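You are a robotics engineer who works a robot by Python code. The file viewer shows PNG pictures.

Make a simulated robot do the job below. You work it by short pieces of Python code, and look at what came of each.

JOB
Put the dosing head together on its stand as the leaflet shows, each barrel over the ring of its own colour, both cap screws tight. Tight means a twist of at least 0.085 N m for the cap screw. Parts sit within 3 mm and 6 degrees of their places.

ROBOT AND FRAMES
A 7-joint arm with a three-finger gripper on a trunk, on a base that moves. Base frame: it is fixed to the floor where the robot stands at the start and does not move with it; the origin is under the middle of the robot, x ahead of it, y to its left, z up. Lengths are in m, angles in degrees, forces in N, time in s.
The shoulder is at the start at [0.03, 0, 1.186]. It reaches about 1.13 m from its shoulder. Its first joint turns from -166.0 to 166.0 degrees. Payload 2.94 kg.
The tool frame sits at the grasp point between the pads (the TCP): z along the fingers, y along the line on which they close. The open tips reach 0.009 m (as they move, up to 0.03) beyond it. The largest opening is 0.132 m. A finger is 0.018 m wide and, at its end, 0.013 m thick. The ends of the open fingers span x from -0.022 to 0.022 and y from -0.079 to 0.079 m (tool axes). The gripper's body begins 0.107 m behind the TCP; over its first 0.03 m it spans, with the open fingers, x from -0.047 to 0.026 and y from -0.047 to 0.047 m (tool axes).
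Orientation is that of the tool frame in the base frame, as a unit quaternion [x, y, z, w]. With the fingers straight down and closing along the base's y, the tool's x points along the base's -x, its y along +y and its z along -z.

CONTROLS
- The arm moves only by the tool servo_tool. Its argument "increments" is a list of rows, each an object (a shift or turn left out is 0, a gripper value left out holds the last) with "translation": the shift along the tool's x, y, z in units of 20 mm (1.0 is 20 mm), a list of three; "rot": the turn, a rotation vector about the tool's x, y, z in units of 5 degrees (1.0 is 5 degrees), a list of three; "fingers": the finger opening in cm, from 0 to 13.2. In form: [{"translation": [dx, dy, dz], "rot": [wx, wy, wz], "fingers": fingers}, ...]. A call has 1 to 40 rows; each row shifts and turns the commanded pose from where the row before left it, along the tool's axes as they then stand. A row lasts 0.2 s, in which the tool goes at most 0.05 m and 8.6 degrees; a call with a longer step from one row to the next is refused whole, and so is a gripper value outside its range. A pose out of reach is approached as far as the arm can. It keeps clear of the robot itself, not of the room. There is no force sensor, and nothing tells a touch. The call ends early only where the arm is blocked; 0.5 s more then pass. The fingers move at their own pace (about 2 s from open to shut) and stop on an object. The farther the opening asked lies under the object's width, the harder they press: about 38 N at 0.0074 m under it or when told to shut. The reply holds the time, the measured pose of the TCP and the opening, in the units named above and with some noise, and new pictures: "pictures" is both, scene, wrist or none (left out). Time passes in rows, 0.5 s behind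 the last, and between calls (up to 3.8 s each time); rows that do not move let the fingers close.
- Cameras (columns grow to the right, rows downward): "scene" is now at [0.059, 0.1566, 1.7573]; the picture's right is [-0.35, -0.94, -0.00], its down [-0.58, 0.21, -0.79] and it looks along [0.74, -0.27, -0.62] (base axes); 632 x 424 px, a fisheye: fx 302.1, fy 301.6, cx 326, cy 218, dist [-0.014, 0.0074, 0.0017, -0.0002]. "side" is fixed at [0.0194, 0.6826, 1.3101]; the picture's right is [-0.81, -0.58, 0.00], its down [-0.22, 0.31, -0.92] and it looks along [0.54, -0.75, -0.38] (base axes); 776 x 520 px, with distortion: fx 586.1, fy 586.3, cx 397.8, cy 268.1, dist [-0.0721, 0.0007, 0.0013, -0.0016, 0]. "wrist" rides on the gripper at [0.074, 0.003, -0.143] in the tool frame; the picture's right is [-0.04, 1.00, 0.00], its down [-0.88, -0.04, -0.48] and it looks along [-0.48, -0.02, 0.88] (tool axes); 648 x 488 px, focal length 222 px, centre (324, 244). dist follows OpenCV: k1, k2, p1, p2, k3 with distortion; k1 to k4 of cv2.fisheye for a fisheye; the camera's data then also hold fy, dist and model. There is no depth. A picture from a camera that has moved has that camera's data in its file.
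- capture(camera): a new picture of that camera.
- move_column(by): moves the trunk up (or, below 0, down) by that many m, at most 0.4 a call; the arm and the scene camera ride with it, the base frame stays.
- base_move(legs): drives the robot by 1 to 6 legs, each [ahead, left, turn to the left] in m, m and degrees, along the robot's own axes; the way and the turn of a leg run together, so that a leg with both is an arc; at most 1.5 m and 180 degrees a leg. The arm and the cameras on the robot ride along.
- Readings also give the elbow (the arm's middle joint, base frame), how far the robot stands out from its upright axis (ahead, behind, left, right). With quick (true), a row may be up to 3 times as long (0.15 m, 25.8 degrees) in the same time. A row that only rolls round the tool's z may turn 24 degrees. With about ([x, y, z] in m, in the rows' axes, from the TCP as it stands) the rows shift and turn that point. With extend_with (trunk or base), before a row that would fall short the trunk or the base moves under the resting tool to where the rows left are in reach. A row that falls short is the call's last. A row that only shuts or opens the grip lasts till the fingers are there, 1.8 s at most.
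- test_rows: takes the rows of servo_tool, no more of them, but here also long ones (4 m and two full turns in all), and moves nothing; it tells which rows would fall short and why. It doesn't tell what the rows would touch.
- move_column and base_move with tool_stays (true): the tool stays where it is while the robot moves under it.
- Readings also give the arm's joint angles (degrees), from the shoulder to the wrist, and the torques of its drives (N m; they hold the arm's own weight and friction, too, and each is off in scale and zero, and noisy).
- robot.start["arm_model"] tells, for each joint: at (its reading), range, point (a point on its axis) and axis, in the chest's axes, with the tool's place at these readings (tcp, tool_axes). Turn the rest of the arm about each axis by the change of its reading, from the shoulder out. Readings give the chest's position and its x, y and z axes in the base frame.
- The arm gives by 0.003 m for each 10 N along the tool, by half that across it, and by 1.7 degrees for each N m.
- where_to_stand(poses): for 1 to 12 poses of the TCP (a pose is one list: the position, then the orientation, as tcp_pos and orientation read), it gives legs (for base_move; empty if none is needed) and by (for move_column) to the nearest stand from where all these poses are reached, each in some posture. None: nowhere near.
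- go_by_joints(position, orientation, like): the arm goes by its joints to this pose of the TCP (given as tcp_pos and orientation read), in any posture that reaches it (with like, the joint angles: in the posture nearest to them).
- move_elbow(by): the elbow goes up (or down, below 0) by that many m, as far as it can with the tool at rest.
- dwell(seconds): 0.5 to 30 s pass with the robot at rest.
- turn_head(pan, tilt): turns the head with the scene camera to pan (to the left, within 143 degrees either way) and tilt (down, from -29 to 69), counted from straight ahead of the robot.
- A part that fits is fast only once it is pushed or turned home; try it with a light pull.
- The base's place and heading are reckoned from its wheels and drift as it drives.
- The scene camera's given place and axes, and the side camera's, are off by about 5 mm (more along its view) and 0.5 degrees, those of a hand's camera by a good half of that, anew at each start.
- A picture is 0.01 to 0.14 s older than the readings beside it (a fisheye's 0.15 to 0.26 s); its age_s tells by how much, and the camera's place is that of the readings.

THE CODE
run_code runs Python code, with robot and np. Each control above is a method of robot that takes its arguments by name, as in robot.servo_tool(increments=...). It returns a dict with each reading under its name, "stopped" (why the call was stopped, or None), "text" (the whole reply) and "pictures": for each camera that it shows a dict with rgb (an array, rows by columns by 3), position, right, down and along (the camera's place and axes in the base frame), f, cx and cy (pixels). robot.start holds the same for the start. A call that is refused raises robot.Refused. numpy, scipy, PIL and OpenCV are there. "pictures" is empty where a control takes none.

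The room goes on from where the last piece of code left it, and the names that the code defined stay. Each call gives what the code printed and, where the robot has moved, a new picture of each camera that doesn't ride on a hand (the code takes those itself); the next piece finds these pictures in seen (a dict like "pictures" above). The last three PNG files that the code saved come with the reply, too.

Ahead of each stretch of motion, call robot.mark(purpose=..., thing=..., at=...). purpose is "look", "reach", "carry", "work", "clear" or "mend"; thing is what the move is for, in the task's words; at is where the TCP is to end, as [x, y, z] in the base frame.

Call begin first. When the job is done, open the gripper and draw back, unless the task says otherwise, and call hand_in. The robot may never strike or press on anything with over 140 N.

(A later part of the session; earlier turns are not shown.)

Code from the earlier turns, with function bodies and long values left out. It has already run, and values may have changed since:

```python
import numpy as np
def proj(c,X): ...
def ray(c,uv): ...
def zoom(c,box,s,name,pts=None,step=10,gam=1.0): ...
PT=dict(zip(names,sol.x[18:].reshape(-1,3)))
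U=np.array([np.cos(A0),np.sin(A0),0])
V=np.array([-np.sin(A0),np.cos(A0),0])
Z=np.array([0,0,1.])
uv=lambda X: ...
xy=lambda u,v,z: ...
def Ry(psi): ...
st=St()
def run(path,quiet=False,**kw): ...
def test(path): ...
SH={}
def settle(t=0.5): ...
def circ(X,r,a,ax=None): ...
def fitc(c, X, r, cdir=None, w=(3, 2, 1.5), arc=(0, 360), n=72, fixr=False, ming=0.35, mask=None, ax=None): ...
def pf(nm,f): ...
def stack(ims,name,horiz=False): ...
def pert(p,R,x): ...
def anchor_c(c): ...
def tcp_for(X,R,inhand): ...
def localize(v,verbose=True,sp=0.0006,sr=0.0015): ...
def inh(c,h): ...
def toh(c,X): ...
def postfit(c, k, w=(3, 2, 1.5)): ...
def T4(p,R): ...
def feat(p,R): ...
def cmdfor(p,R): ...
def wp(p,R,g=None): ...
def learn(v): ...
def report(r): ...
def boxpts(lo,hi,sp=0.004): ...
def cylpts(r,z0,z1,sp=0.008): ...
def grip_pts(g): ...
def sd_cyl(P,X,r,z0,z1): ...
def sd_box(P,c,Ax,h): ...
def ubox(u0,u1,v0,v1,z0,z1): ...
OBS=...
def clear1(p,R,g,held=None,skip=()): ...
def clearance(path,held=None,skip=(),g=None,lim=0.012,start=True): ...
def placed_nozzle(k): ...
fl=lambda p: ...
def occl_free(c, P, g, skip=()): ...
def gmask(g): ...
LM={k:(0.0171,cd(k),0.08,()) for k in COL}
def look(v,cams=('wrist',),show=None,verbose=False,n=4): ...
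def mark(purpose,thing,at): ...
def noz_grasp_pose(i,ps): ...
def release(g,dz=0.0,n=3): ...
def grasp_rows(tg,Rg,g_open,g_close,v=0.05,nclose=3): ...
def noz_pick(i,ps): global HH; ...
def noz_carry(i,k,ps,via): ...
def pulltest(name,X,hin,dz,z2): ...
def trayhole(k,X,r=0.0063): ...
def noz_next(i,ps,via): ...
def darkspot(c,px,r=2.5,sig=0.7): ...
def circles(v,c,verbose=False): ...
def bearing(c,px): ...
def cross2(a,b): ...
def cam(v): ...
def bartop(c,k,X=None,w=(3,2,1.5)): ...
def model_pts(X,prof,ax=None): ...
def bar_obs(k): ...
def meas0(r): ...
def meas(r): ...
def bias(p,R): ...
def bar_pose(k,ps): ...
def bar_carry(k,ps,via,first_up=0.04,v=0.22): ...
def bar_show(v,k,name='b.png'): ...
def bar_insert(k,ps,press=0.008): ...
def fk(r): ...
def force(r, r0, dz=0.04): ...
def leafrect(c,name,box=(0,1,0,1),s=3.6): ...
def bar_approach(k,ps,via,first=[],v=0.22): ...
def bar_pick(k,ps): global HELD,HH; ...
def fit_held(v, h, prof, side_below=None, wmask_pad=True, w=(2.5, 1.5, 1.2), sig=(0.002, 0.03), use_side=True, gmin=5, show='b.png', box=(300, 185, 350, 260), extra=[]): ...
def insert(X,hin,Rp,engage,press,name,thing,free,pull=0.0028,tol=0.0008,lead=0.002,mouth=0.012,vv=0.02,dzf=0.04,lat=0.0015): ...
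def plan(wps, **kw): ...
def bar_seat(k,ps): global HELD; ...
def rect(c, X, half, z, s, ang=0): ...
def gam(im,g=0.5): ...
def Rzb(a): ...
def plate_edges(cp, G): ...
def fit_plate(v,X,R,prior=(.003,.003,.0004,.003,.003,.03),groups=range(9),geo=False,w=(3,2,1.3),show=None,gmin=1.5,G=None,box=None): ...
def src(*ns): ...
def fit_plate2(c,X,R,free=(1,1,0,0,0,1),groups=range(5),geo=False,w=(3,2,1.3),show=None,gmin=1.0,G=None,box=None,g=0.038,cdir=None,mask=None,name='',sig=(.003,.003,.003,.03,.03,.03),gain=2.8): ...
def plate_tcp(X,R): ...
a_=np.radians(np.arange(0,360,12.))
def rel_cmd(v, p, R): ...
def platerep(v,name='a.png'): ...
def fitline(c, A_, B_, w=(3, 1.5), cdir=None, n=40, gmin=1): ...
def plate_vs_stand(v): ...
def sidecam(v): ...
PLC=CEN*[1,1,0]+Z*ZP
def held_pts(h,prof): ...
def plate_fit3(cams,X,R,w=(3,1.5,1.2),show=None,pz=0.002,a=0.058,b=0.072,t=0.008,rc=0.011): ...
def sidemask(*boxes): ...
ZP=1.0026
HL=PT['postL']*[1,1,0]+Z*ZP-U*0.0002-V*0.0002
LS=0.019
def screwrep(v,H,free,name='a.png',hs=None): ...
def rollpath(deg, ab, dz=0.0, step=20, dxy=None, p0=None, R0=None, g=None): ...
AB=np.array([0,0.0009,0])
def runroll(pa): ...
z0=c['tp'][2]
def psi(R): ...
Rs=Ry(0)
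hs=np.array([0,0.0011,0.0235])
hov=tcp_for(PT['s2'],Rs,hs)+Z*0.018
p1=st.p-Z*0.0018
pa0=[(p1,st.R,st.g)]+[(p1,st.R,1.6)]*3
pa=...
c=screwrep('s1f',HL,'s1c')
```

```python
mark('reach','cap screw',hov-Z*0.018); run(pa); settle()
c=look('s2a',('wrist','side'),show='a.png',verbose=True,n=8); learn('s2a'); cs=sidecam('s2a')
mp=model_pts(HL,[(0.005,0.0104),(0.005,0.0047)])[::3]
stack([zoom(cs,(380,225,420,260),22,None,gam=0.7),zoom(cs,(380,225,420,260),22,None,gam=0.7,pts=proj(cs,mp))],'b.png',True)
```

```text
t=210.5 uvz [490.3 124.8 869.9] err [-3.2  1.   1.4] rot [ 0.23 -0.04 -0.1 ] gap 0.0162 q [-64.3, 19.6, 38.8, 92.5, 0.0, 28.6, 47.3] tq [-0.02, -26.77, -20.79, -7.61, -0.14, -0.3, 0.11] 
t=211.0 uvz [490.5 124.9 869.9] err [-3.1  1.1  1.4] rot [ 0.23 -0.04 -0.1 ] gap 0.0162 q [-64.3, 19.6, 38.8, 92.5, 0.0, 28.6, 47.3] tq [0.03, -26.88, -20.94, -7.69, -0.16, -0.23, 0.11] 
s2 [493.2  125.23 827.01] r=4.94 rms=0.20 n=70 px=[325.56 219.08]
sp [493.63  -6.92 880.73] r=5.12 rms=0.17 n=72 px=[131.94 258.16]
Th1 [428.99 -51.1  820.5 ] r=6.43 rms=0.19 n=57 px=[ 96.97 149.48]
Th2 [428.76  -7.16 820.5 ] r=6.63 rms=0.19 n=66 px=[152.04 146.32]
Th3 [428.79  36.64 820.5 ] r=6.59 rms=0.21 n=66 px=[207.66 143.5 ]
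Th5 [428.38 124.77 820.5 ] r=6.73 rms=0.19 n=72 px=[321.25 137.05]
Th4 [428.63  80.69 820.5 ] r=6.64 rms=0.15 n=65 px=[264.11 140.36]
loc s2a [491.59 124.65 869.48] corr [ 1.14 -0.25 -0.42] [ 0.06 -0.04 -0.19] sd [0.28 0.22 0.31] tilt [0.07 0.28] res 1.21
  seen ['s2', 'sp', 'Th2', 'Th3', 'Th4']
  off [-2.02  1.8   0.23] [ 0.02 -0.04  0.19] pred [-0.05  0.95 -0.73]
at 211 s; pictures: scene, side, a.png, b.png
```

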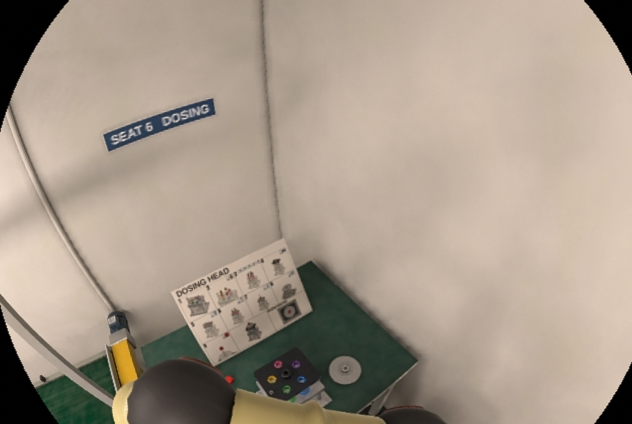

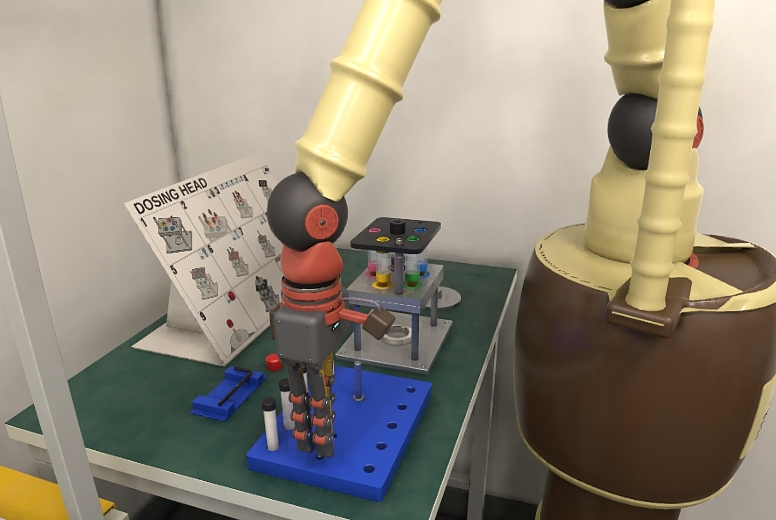

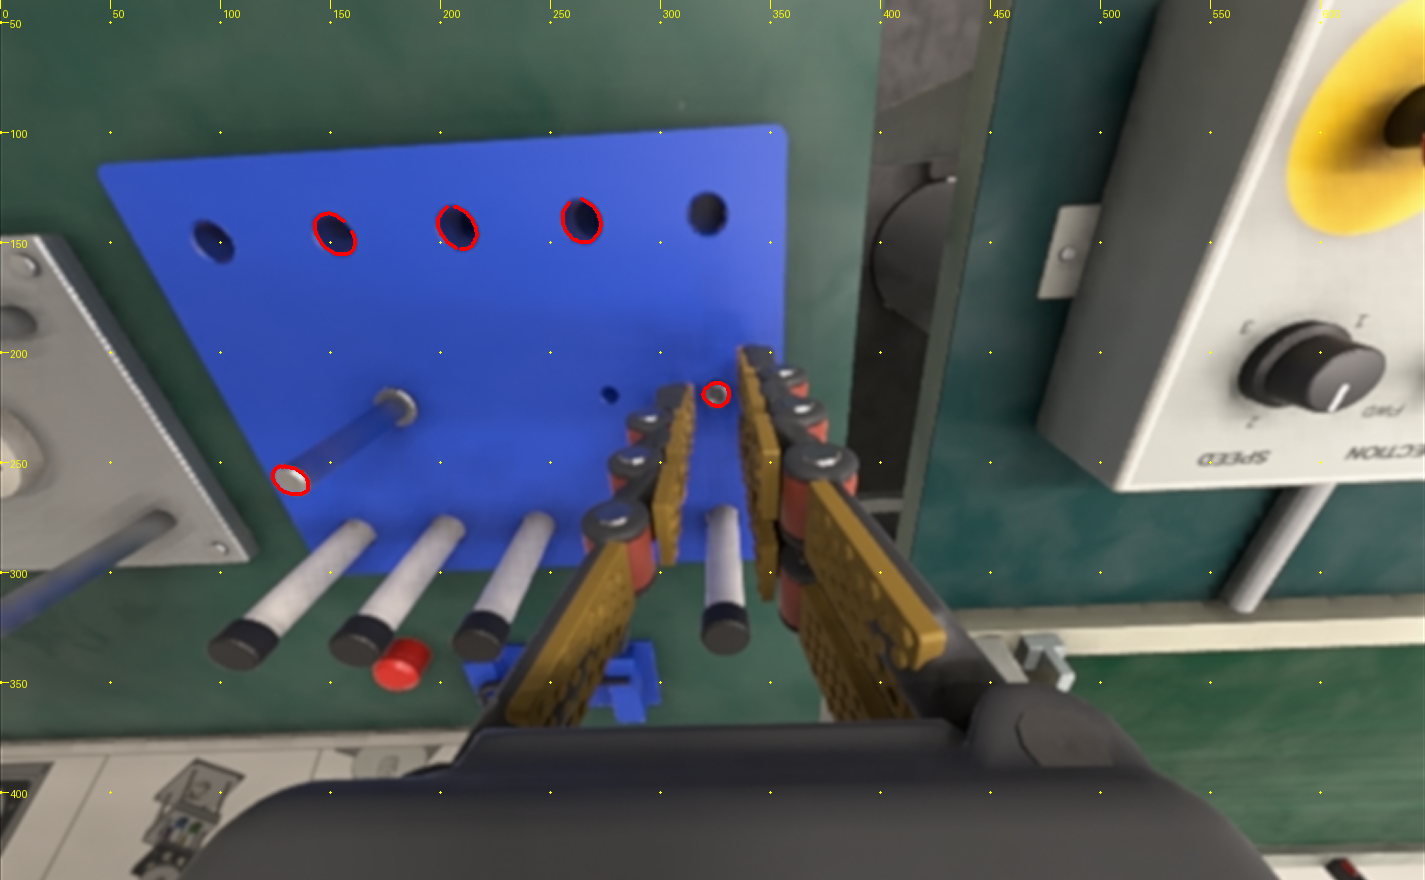

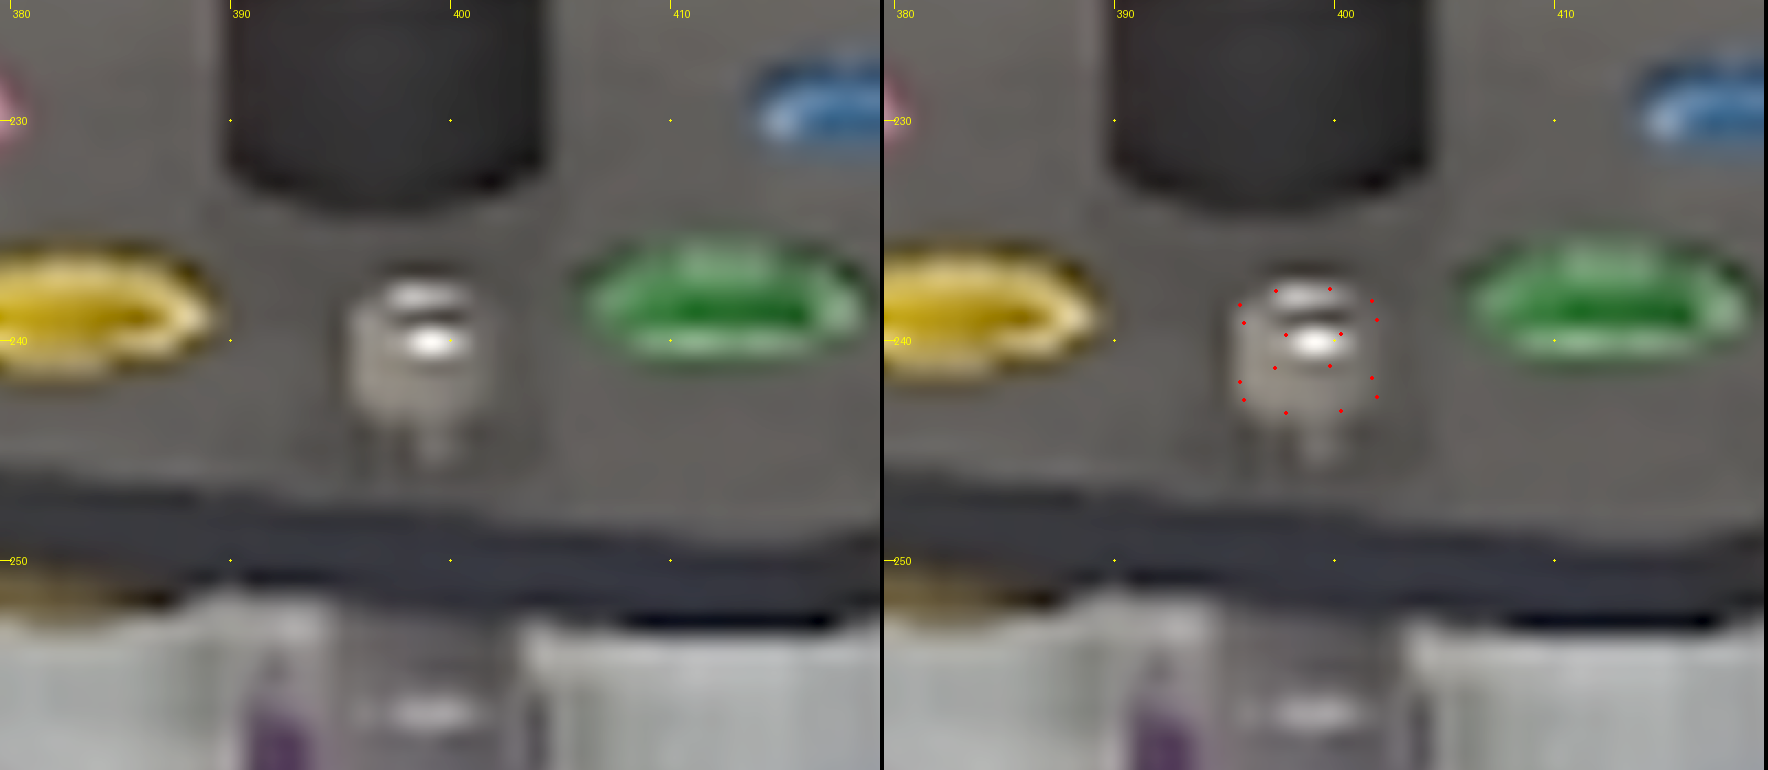

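```python
c=cam('s2a'); f=fitc(c,PT['s2'],0.005,(-1,-1,0),w=(2,1.5)); pf('s2',f); S2=f['X']
tg=tcp_for(S2,Rs,hs); q1,Q1,_=wp(tg,Rs); q,Q=rel_cmd('s2a',tg,Rs); print(uv(q-q1)*1000); q=q1*[1,1,0]+q*[0,0,1]
pa=plan([(q+Z*0.006,Q1,1.6),(q,Q1,1.6)],v=0.04); pa+=[(q,Q1,0.15)]*3
mark('reach','cap screw',tg); run(pa)
LM.pop('s2'); c=look('s2b',('wrist','side'),n=8); cs=sidecam('s2b')
f=fitc(c,S2,0.005,(-1,-1,0),w=(2,1.5)); pf('head',f); print(toh(c,f['X'])*1000,toh(c,S2)*1000,'force',force(st.last,SH['s2a']['r']))
stack([zoom(c,(295,195,360,255),14,None,pts=f['e']),zoom(cs,(290,415,350,475),14,None,gam=0.7)],'a.png',True)
```

```text
s2 [493.19 125.23 827.01] r=4.94 rms=0.20 n=70 px=[325.56 219.08]
[ 0.2915 -0.0841 -0.1282]
t=213.6 uvz [493.4 124.6 851.5] err [0.2 0.5 1.1] rot [-0.1   0.13  0.03] gap 0.0048 q [-64.1, 21.7, 39.3, 91.3, 0.2, 27.7, 46.7] tq [-0.32, -26.4, -20.26, -7.35, -0.06, -0.34, 0.11] 
loc s2b [493.22 124.34 851.36] corr [-0.18 -0.26 -0.14] [ 0.03 -0.02 -0.03] sd [0.2  0.24 0.28] tilt [-0.11 -0.07] res 0.32
  seen ['sp', 'Th1', 'Th2', 'Th3']
head [493.19 127.73 827.01] r=5.59 rms=0.24 n=36 px=[329.35 225.7 ]
[-0.019   3.4171 24.3372] [-0.017   0.9173 24.3401] force [ 0.3 -0.7  1.6]
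at 214 s; pictures: scene, side, a.png
```

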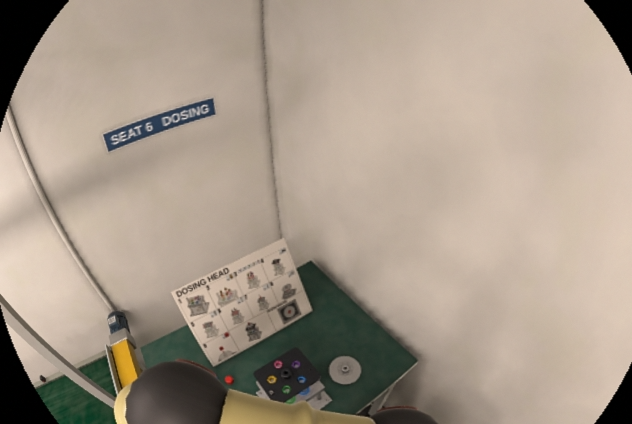

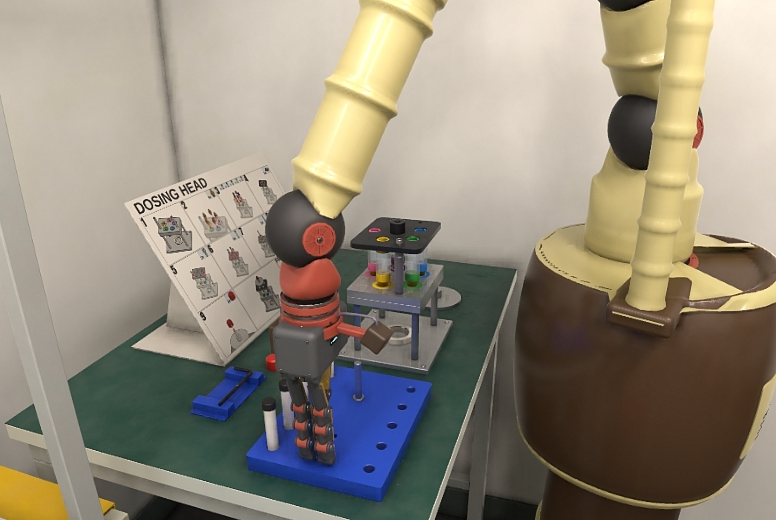

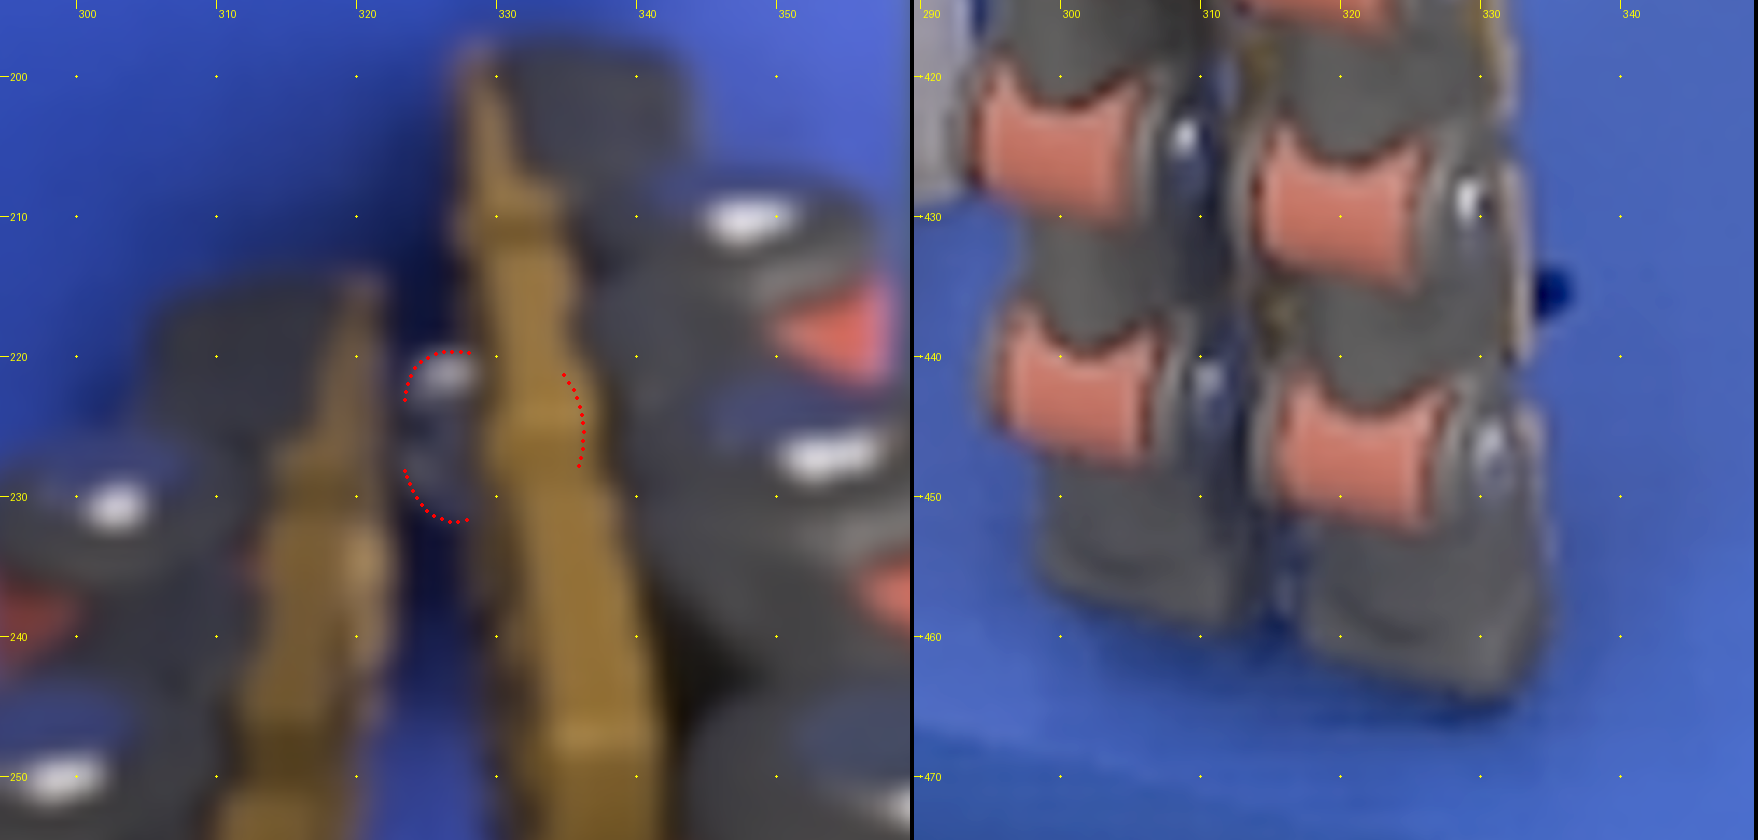

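```python
OBS.pop('s2',None); HS2=np.array([0.0001,0.0013,0.0243]); hp_=held_pts(HS2,[(0.005,0),(0.003,0.012),(0.003,0.020)])
HRt=PT['postR']*[1,1,0]+Z*(ZP-0.0003)+U*0.0002
R2=Ry(158); hov=tcp_for(HRt+Z*0.029,R2,HS2)
pa=plan([(st.p+Z*0.035,None,None),wp(xy(0.485,0.06,1.0),Ry(45)),wp(xy(0.483,-0.08,1.085),Ry(100)),wp(xy(0.483,-0.25,1.085),Ry(152)),wp(hov+Z*0.012,R2),wp(hov,R2)],v=0.2,w=40,blend=0.015)
clearance(pa,held=hp_,g=0.005,lim=0.03,skip=('tray',)); test(pa)
mark('carry','cap screw',tcp_for(HRt+Z*0.011,R2,HS2)); run(pa); settle()
c=look('s2c',('wrist','side'),show='a.png',n=8); cs=sidecam('s2c'); learn('s2c')
mp=inh(c,HS2)+np.outer([0,.0057,LS],c['tR'][:,2]); x0,y0=np.int32(proj(cs,HRt)[0]); print('tip - hole',uv(mp[2]-HRt)*1000)
stack([zoom(c,(305,195,345,235),18,None,pts=proj(c,np.r_[mp,circ(HRt,0.004,a_)]),gam=0.7),zoom(cs,(x0-20,y0-28,x0+20,y0+12),18,None,gam=0.7,pts=proj(cs,np.r_[mp,circ(HRt,0.004,a_[::3])]))],'b.png',True)
Xq,Rq=plate_fit3([(c,gmask(0.0048)),(cs,sidemask((400,170,445,226)))],PLC,Rzb(0.5))
```

```text
clearance {'plate': (np.float64(9.3), 22), 'table': (np.float64(13.1), 0), 'postR': (np.float64(16.8), 22), 'platehub': (np.float64(19.9), 19), 'scL': (np.float64(27.7), 16)} rows 23
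every row is in reach
t=218.8 uvz [ 483.5 -278.1 1056.4] err [ 0.4 -1.3  0.8] rot [-0.11  0.04 -0.04] gap 0.0048 q [-15.0, -16.1, 33.2, 120.7, -0.1, 42.1, -160.0] tq [0.57, -11.63, -17.36, -10.36, -0.12, -0.36, 0.06] 
t=219.3 uvz [ 484.  -277.9 1056.2] err [ 0.9 -1.1  0.6] rot [-0.11  0.04 -0.04] gap 0.0048 q [-15.0, -16.1, 33.2, 120.7, -0.1, 42.1, -159.9] tq [0.27, -12.48, -17.27, -9.81, -0.14, -0.23, 0.05] 
loc s2c [ 483.98 -277.72 1057.3 ] corr [-0.04  0.2   1.1 ] [ 0.01  0.1  -0.04] sd [0.18 0.2  0.3 ] tilt [-0.14 -0.1 ] res 1.55
  seen ['sp', 'dtop', 'khp', 'khy', 'khg', 'khv']
  off [0.5  1.35 2.09] [-0.34  0.19  0.34] pred [-0.36  2.28  0.4 ]
tip - hole [ 0.766  -1.0044 11.7031]
plate - nominal [0.05 0.06 0.53] angle 0.36 tilt [ 1.01 -0.01] bias px [0.12 0.01] rms [0.21, 0.14] [118, 132]
   postL hole - post [-0.15 -0.25  8.57]
   postR hole - post [ 0.33 -0.19  8.54]
at 219 s; pictures: scene, side, a.png, b.png
```

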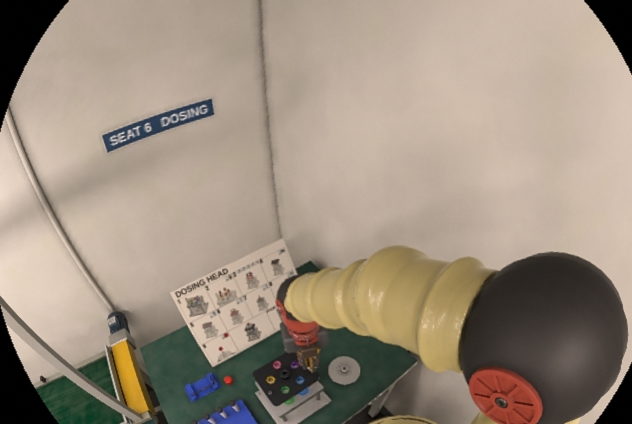

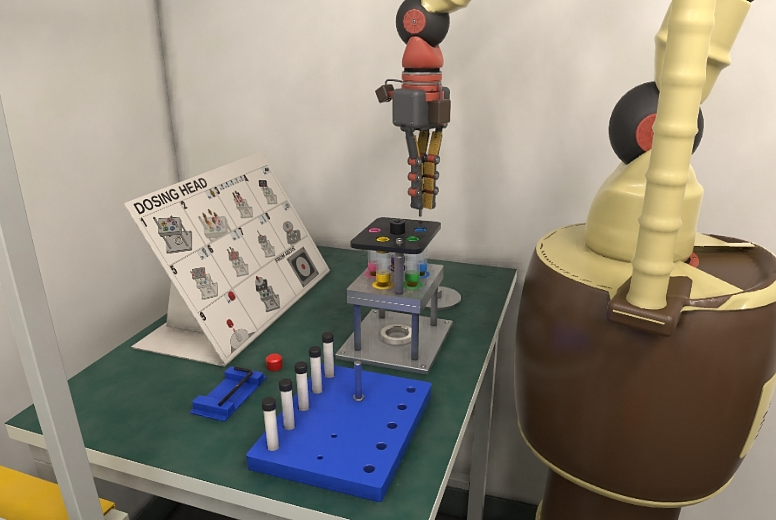

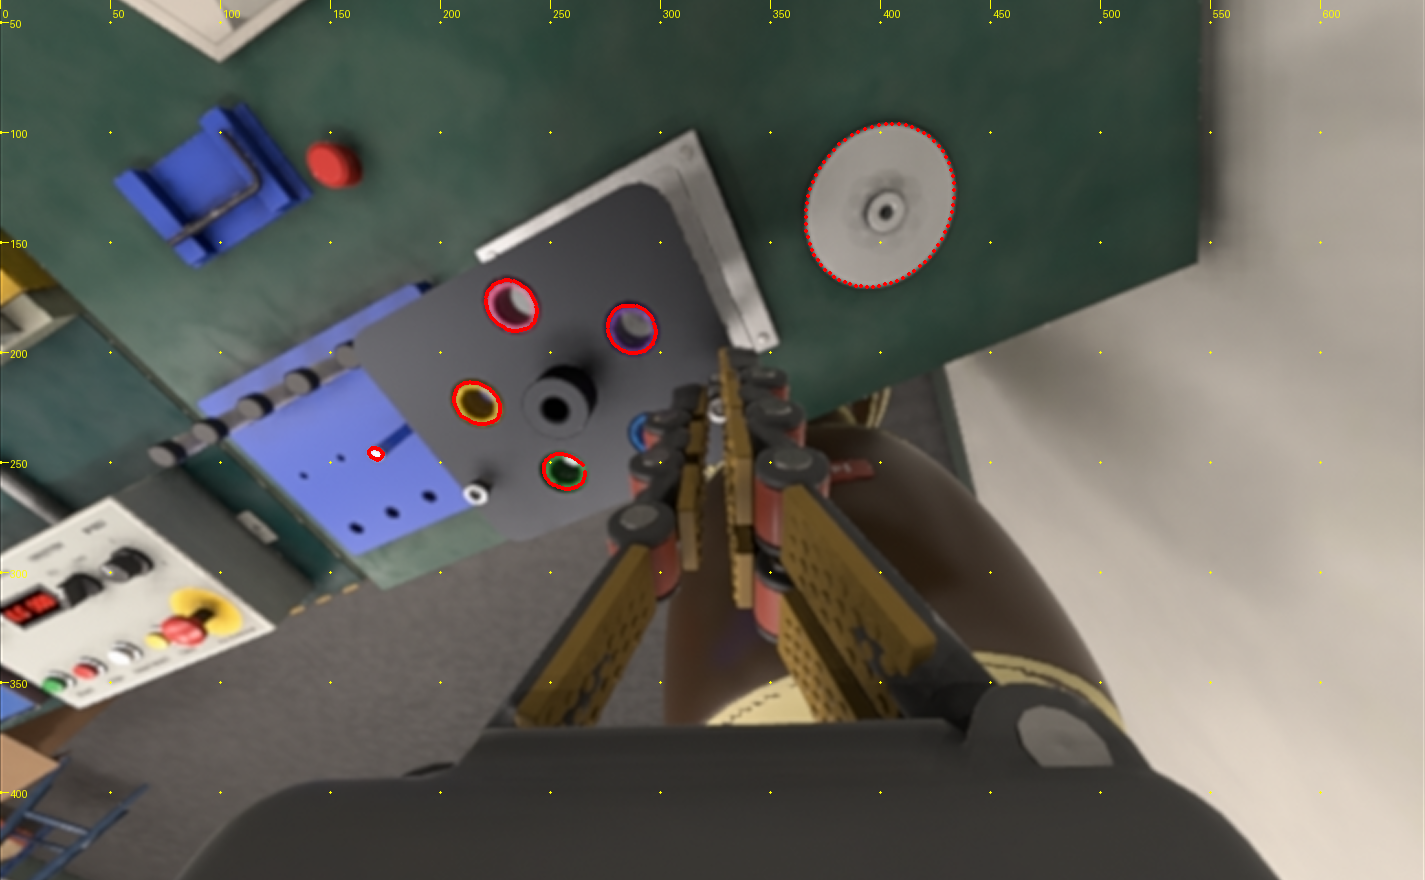

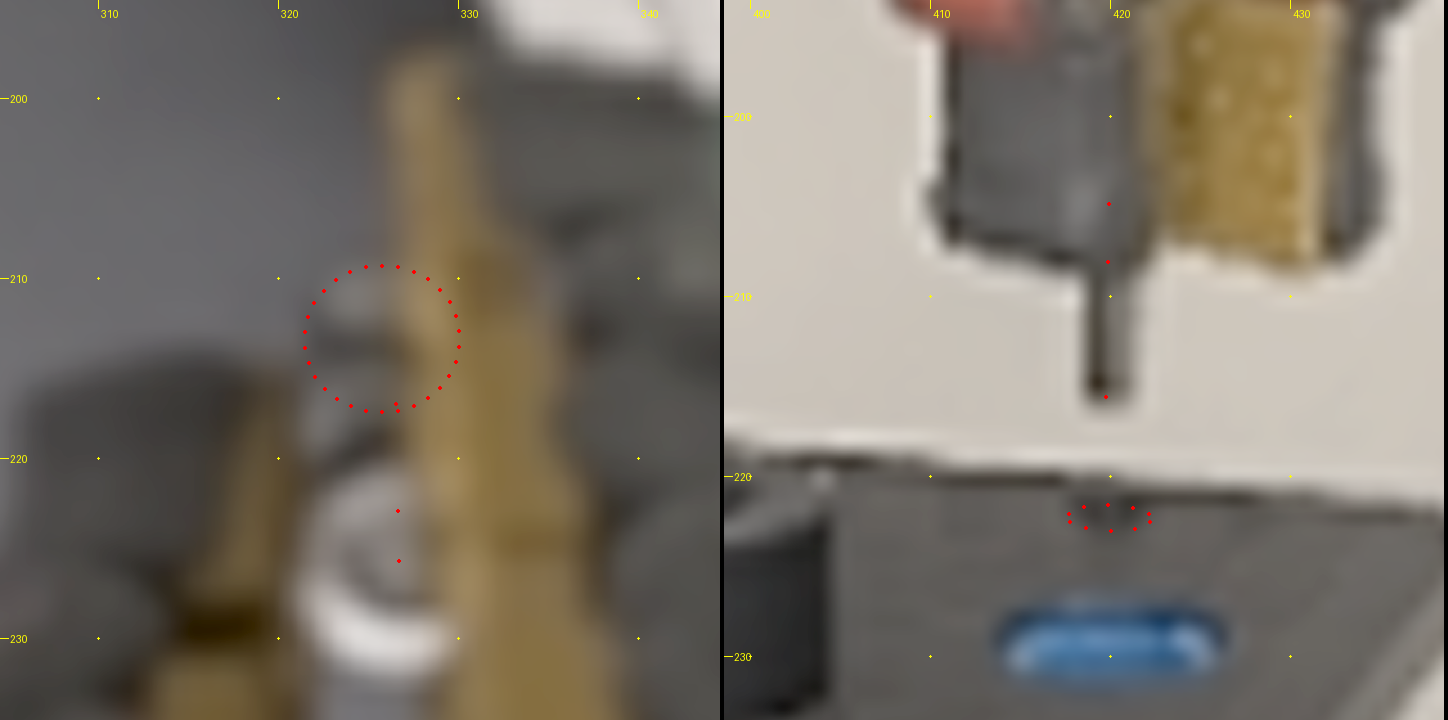

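```python
tg=tcp_for(HRt+Z*(LS-0.004),R2,HS2); q,Q=rel_cmd('s2c',tg,R2); q1,Q1,_=wp(tg,R2); print(uv(q-q1)*1000); q=(q+q1)/2
mark('work','cap screw',tcp_for(HRt+Z*0.010,R2,HS2)); run(plan([(q+Z*0.007,Q1,None),(q,Q1,None)],v=0.02,blend=0.002))
c=screwrep('s2d1',HRt,'s2c',hs=HS2)
e=uv(inh(c,HS2)-HRt)
assert e[2]<LS-0.002 and np.hypot(*e[:2])<0.0016
run(plan([(st.p-Z*(e[2]-0.0112+0.003)-(e[0]*U+e[1]*V)*0.5,None,None)],v=0.02)); c=screwrep('s2d2',HRt,'s2c','b.png',hs=HS2)
e=uv(inh(c,HS2)-HRt); assert e[2]<0.0125
runroll(rollpath(320,AB,dz=0.0)); c=screwrep('s2e1',HRt,'s2c','c.png',hs=HS2)
```

```text
[-0.2458  0.3074 -0.5317]
t=220.9 uvz [ 484.3 -277.6 1041.1] err [ 1.3 -1.  -0.2] rot [ 0.18 -0.19 -0.04] gap 0.0048 q [-14.8, -15.2, 34.6, 121.0, 0.5, 39.3, -160.7] tq [0.27, -12.78, -17.28, -9.42, -0.16, -0.23, 0.12] 
loc s2d1 [ 483.55 -277.51 1040.47] corr [-0.78  0.1  -0.63] [ 0.06  0.08 -0.04] sd [0.14 0.18 0.24] tilt [0.11 0.24] res 1.67
  seen ['sp', 'dtop', 'Th3', 'khp', 'khy', 'khg', 'khv']
head top - hole [ 0.488 -0.612 13.863] force [0.1 0.1 0.1]
t=221.4 uvz [ 485.3 -276.8 1037.1] err [ 2.6 -0.4  1.4] rot [ 0.07 -0.15 -0.04] gap 0.0048 q [-15.0, -15.0, 34.8, 120.9, 0.3, 38.9, -160.3] tq [-0.84, -9.66, -14.38, -7.94, 0.08, -0.46, 0.09] 
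loc s2d2 [ 483.49 -276.87 1037.68] corr [-1.83 -0.1   0.58] [ 0.1   0.08 -0.1 ] sd [0.14 0.19 0.23] tilt [0.07 0.17] res 0.67
  seen ['sp', 'dtop', 'Th4', 'khp', 'khy', 'khv']
head top - hole [ 0.4129  0.0006 11.0798] force [-0.9 -1.4  8. ]
t=225.2 uvz [ 483.1 -276.2 1037.2] err [ 1.  -0.   2.1] rot [ 0.08 -0.16  0.01] gap 0.0048 q [-15.0, -14.5, 34.1, 121.6, 0.3, 38.5, 159.6] tq [-0.27, -10.46, -14.08, -7.27, 0.03, -0.17, 0.02] 
loc s2e1 [ 482.4  -276.81 1036.86] corr [-0.7  -0.64 -0.34] [-0.17  0.21  1.47] sd [0.12 0.11 0.27] tilt [ 0.02 -0.05] res 1.42
  seen ['sp', 'dtop', 'Th2', 'Th3', 'Th5', 'Th4', 'khp', 'khy', 'khg', 'khb', 'khv']
head top - hole [ 0.2266  0.0153 10.2597] force [ 0.2 -1.   7.3]
at 225 s; pictures: scene, side, a.png, b.png, c.png
```

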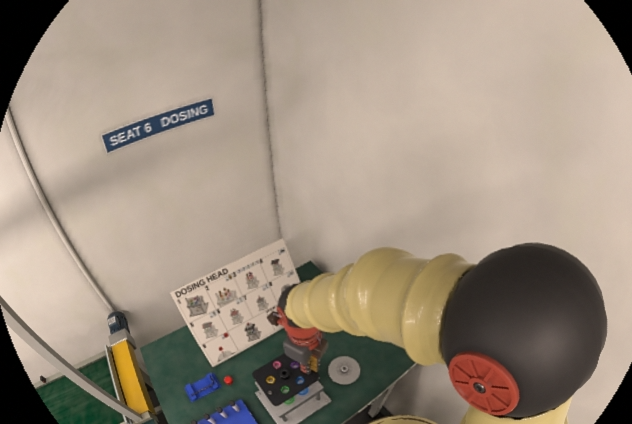

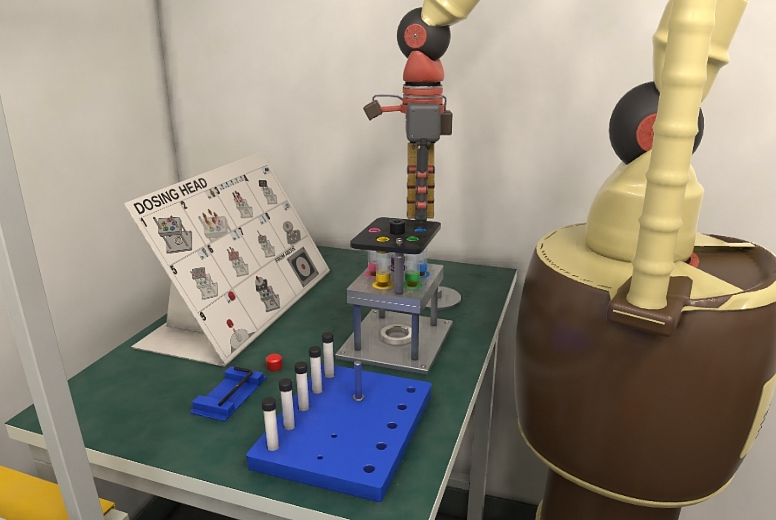

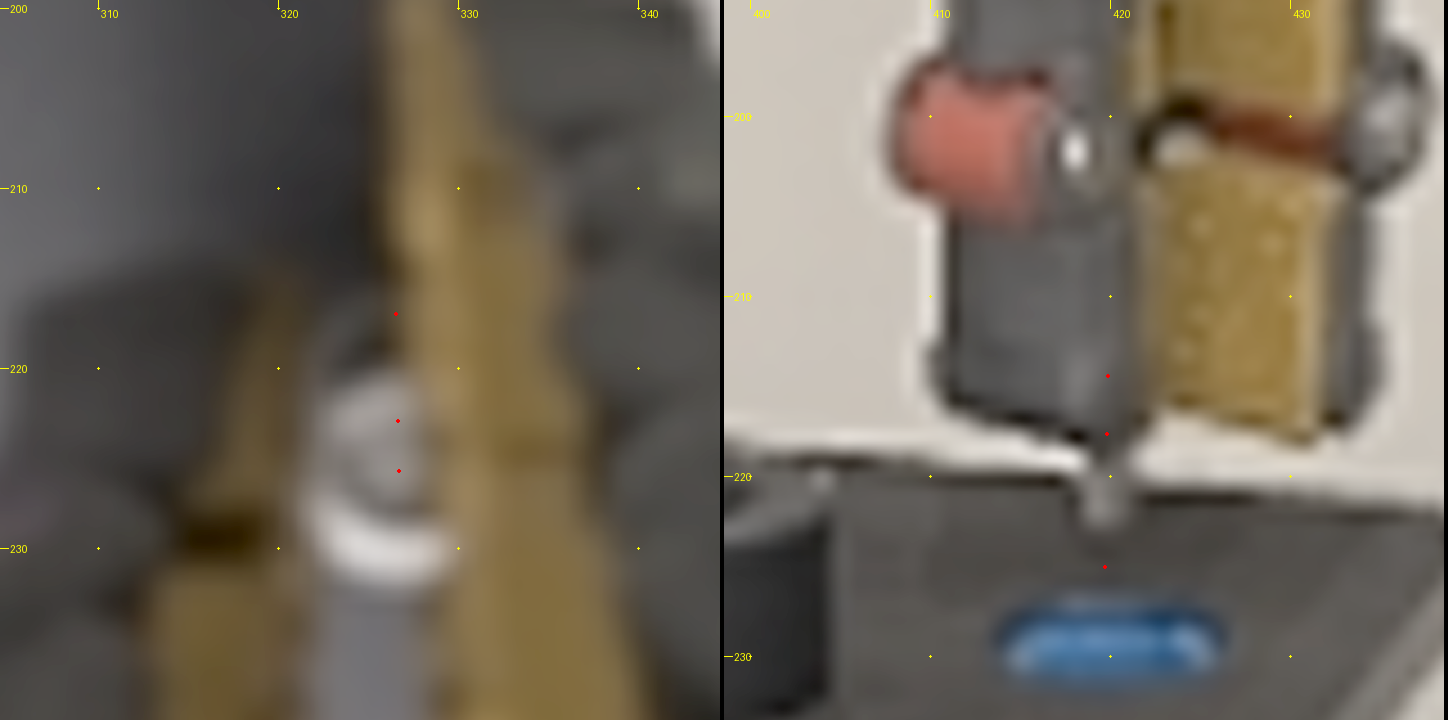

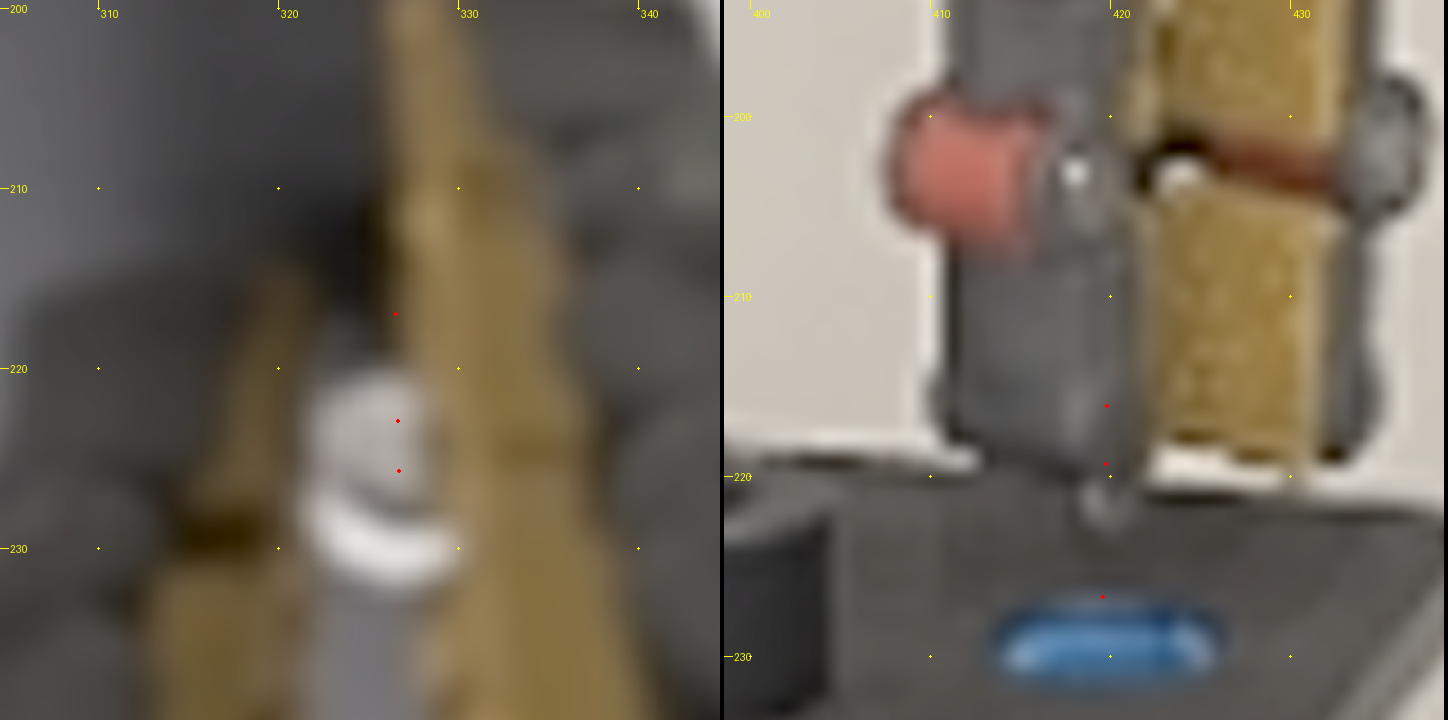

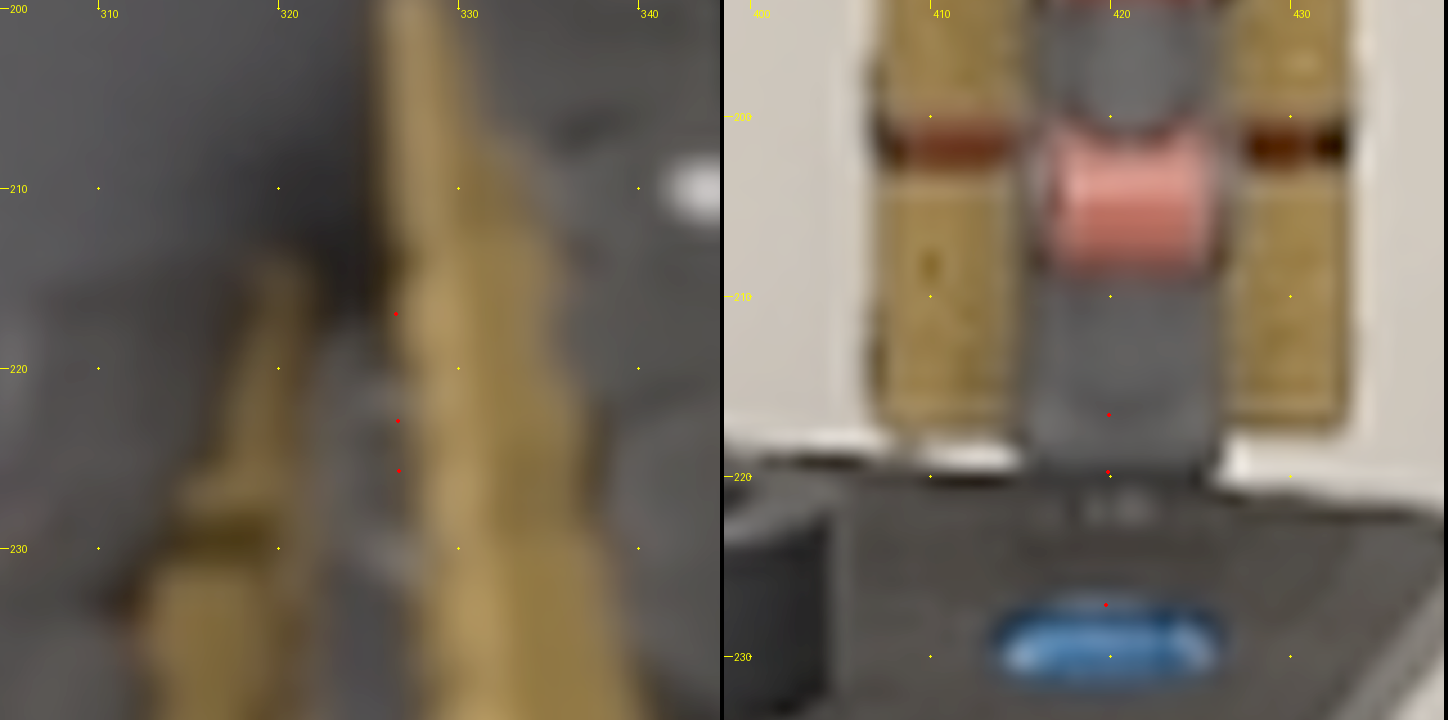

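```python
def cycle(name,H,free,up=0.003,down=0.0025,feed=0.0012,deg=320,g_open=1.5,g_close=0.15,hs=None,show=None,dxy=None):
    # let go, wind back, grip again, turn
    p=st.p+Z*up; R=st.R; pa=[(st.p+Z*up*0.7,R,st.g),(st.p+Z*up*0.7,R,g_open),(p,R,g_open)]
    pa+=rollpath(-deg,AB,dz=0,step=23,p0=p,R0=R,g=g_open,dxy=dxy); p,R,_=pa[-1]; p=p-Z*(down-feed); pa+=[(p,R,g_open),(p,R,g_close),(p,R,g_close)]
    pa+=rollpath(deg,AB,dz=-feed,step=23,p0=p,R0=R,g=g_close)
    mark('work','cap screw',pa[-1][0]+bias(*pa[-1][:2])[:3]); run(pa)
    return screwrep(name,H,free,show,hs=hs)
c=cycle('s2e2',HRt,'s2c',up=0.0035,down=0.0028,feed=0.0012,hs=HS2,show='a.png')
```

```text
t=234.2 uvz [ 483.1 -276.3 1036.3] err [ 0.9 -0.1  0.5] rot [ 0.19  0.07 -0.13] gap 0.0048 q [-15.0, -14.1, 33.5, 122.0, 0.4, 38.3, 159.7] tq [-1.0, -11.02, -15.11, -7.9, -0.05, -0.03, 0.1] 
loc s2e2 [ 482.36 -276.87 1036.08] corr [-0.71 -0.6  -0.22] [-0.02 -0.11  0.4 ] sd [0.12 0.1  0.23] tilt [0.11 0.21] res 1.58
  seen ['sp', 'dtop', 'Th2', 'Th3', 'Th5', 'Th4', 'khp', 'khy', 'khg', 'khb', 'khv']
head top - hole [0.2035 0.0506 9.4729] force [ 0.7 -1.   4.6]
at 234 s; pictures: scene, side, a.png
```

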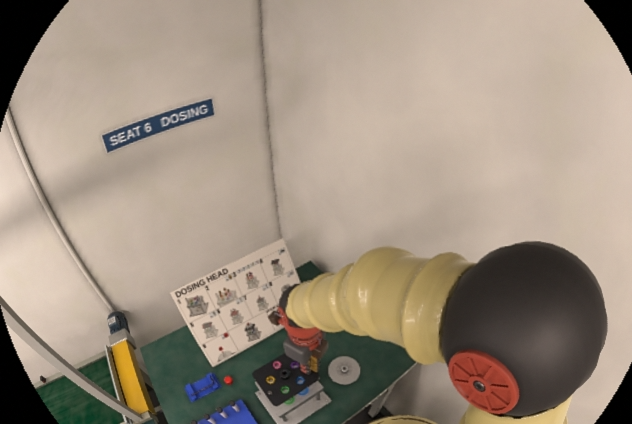

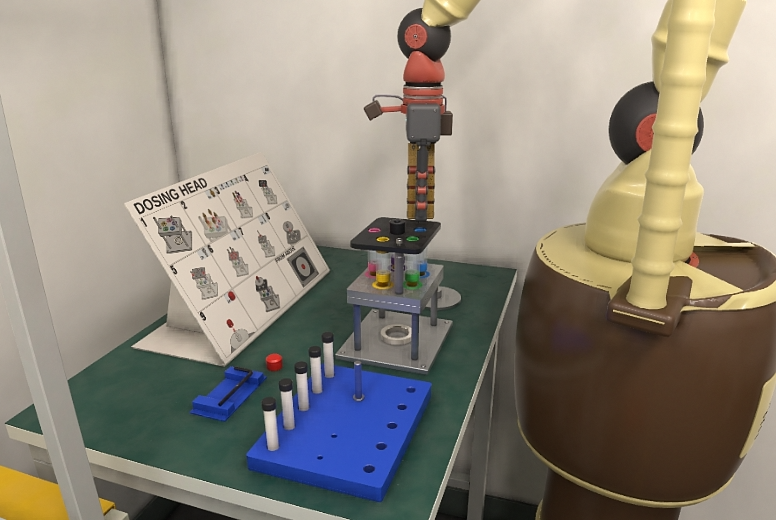

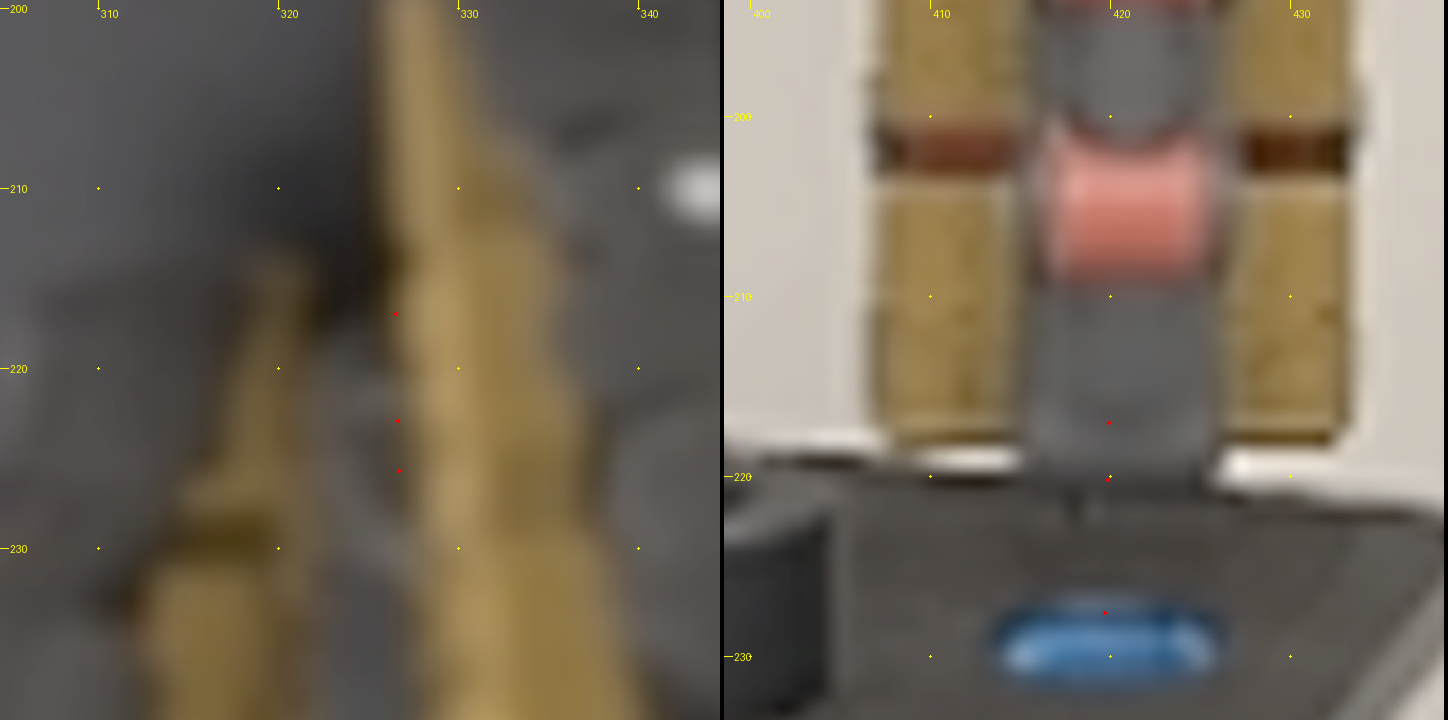

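```python
def headz(v,H,show=None,z=0.009):
    c=cam(v); f=fitc(c,H+Z*z,0.0050,(-1,-1,-1),w=(2.5,2,1.5)); d=np.ravel(ray(c,f['px'])); t=((H-c['position'])[:2]@d[:2])/(d[:2]@d[:2]); X=c['position']+d*t
    print('head by wrist',np.round(uv(X-H)*1000,2),'r %.2f n %d rms %.2f'%(f['r']*1000,f['n'],f['rms']),'in hand',np.round(toh(c,X)*1000,2))
    if show:
        cs=sidecam(v); x0,y0=np.int32(proj(cs,H)[0]); stack([zoom(c,(305,205,345,245),18,None,pts=f['e'],gam=0.7),zoom(cs,(x0-20,y0-28,x0+20,y0+12),18,None,gam=0.7)],show,True)
    return X
def rewind(up=0.003,deg=320,g_open=1.5,dxy=None,dz=0):
    p=st.p+Z*up; R=st.R; pa=[(st.p+Z*up*0.7,R,st.g),(st.p+Z*up*0.7,R,g_open),(p,R,g_open)]
    return pa+rollpath(-deg,AB,dz=dz,step=23,p0=p,R0=R,g=g_open,dxy=dxy)
HR0=PT['postR']*[1,1,0]+Z*HRt[2]
run(rewind(up=0.002)); c=look('s2f',('wrist','side'),n=8); X=headz('s2f',HR0,'a.png'); print(force(st.last,SH['s2c']['r']))
```

```text
t=238.7 uvz [ 483.4 -275.4 1037.7] err [ 0.7  0.9 -0.7] rot [0.04 0.1  0.42] gap 0.0146 q [-15.2, -14.2, 33.6, 121.6, 0.1, 38.9, -160.5] tq [0.4, -12.57, -17.46, -9.53, -0.17, -0.17, 0.26] 
loc s2f [ 482.5  -276.61 1037.41] corr [-0.94 -1.17 -0.29] [-0.09 -0.03 -0.34] sd [0.14 0.19 0.22] tilt [-0.08 -0.05] res 1.41
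  seen ['sp', 'dtop', 'Th4', 'khp', 'khy', 'khg', 'khv']
head by wrist [0.05 0.12 8.64] r 4.96 n 72 rms 0.09 in hand [ 0.57  1.16 26.47]
[ 0.3  0.2 -0.3]
at 239 s; pictures: scene, side, a.png
```

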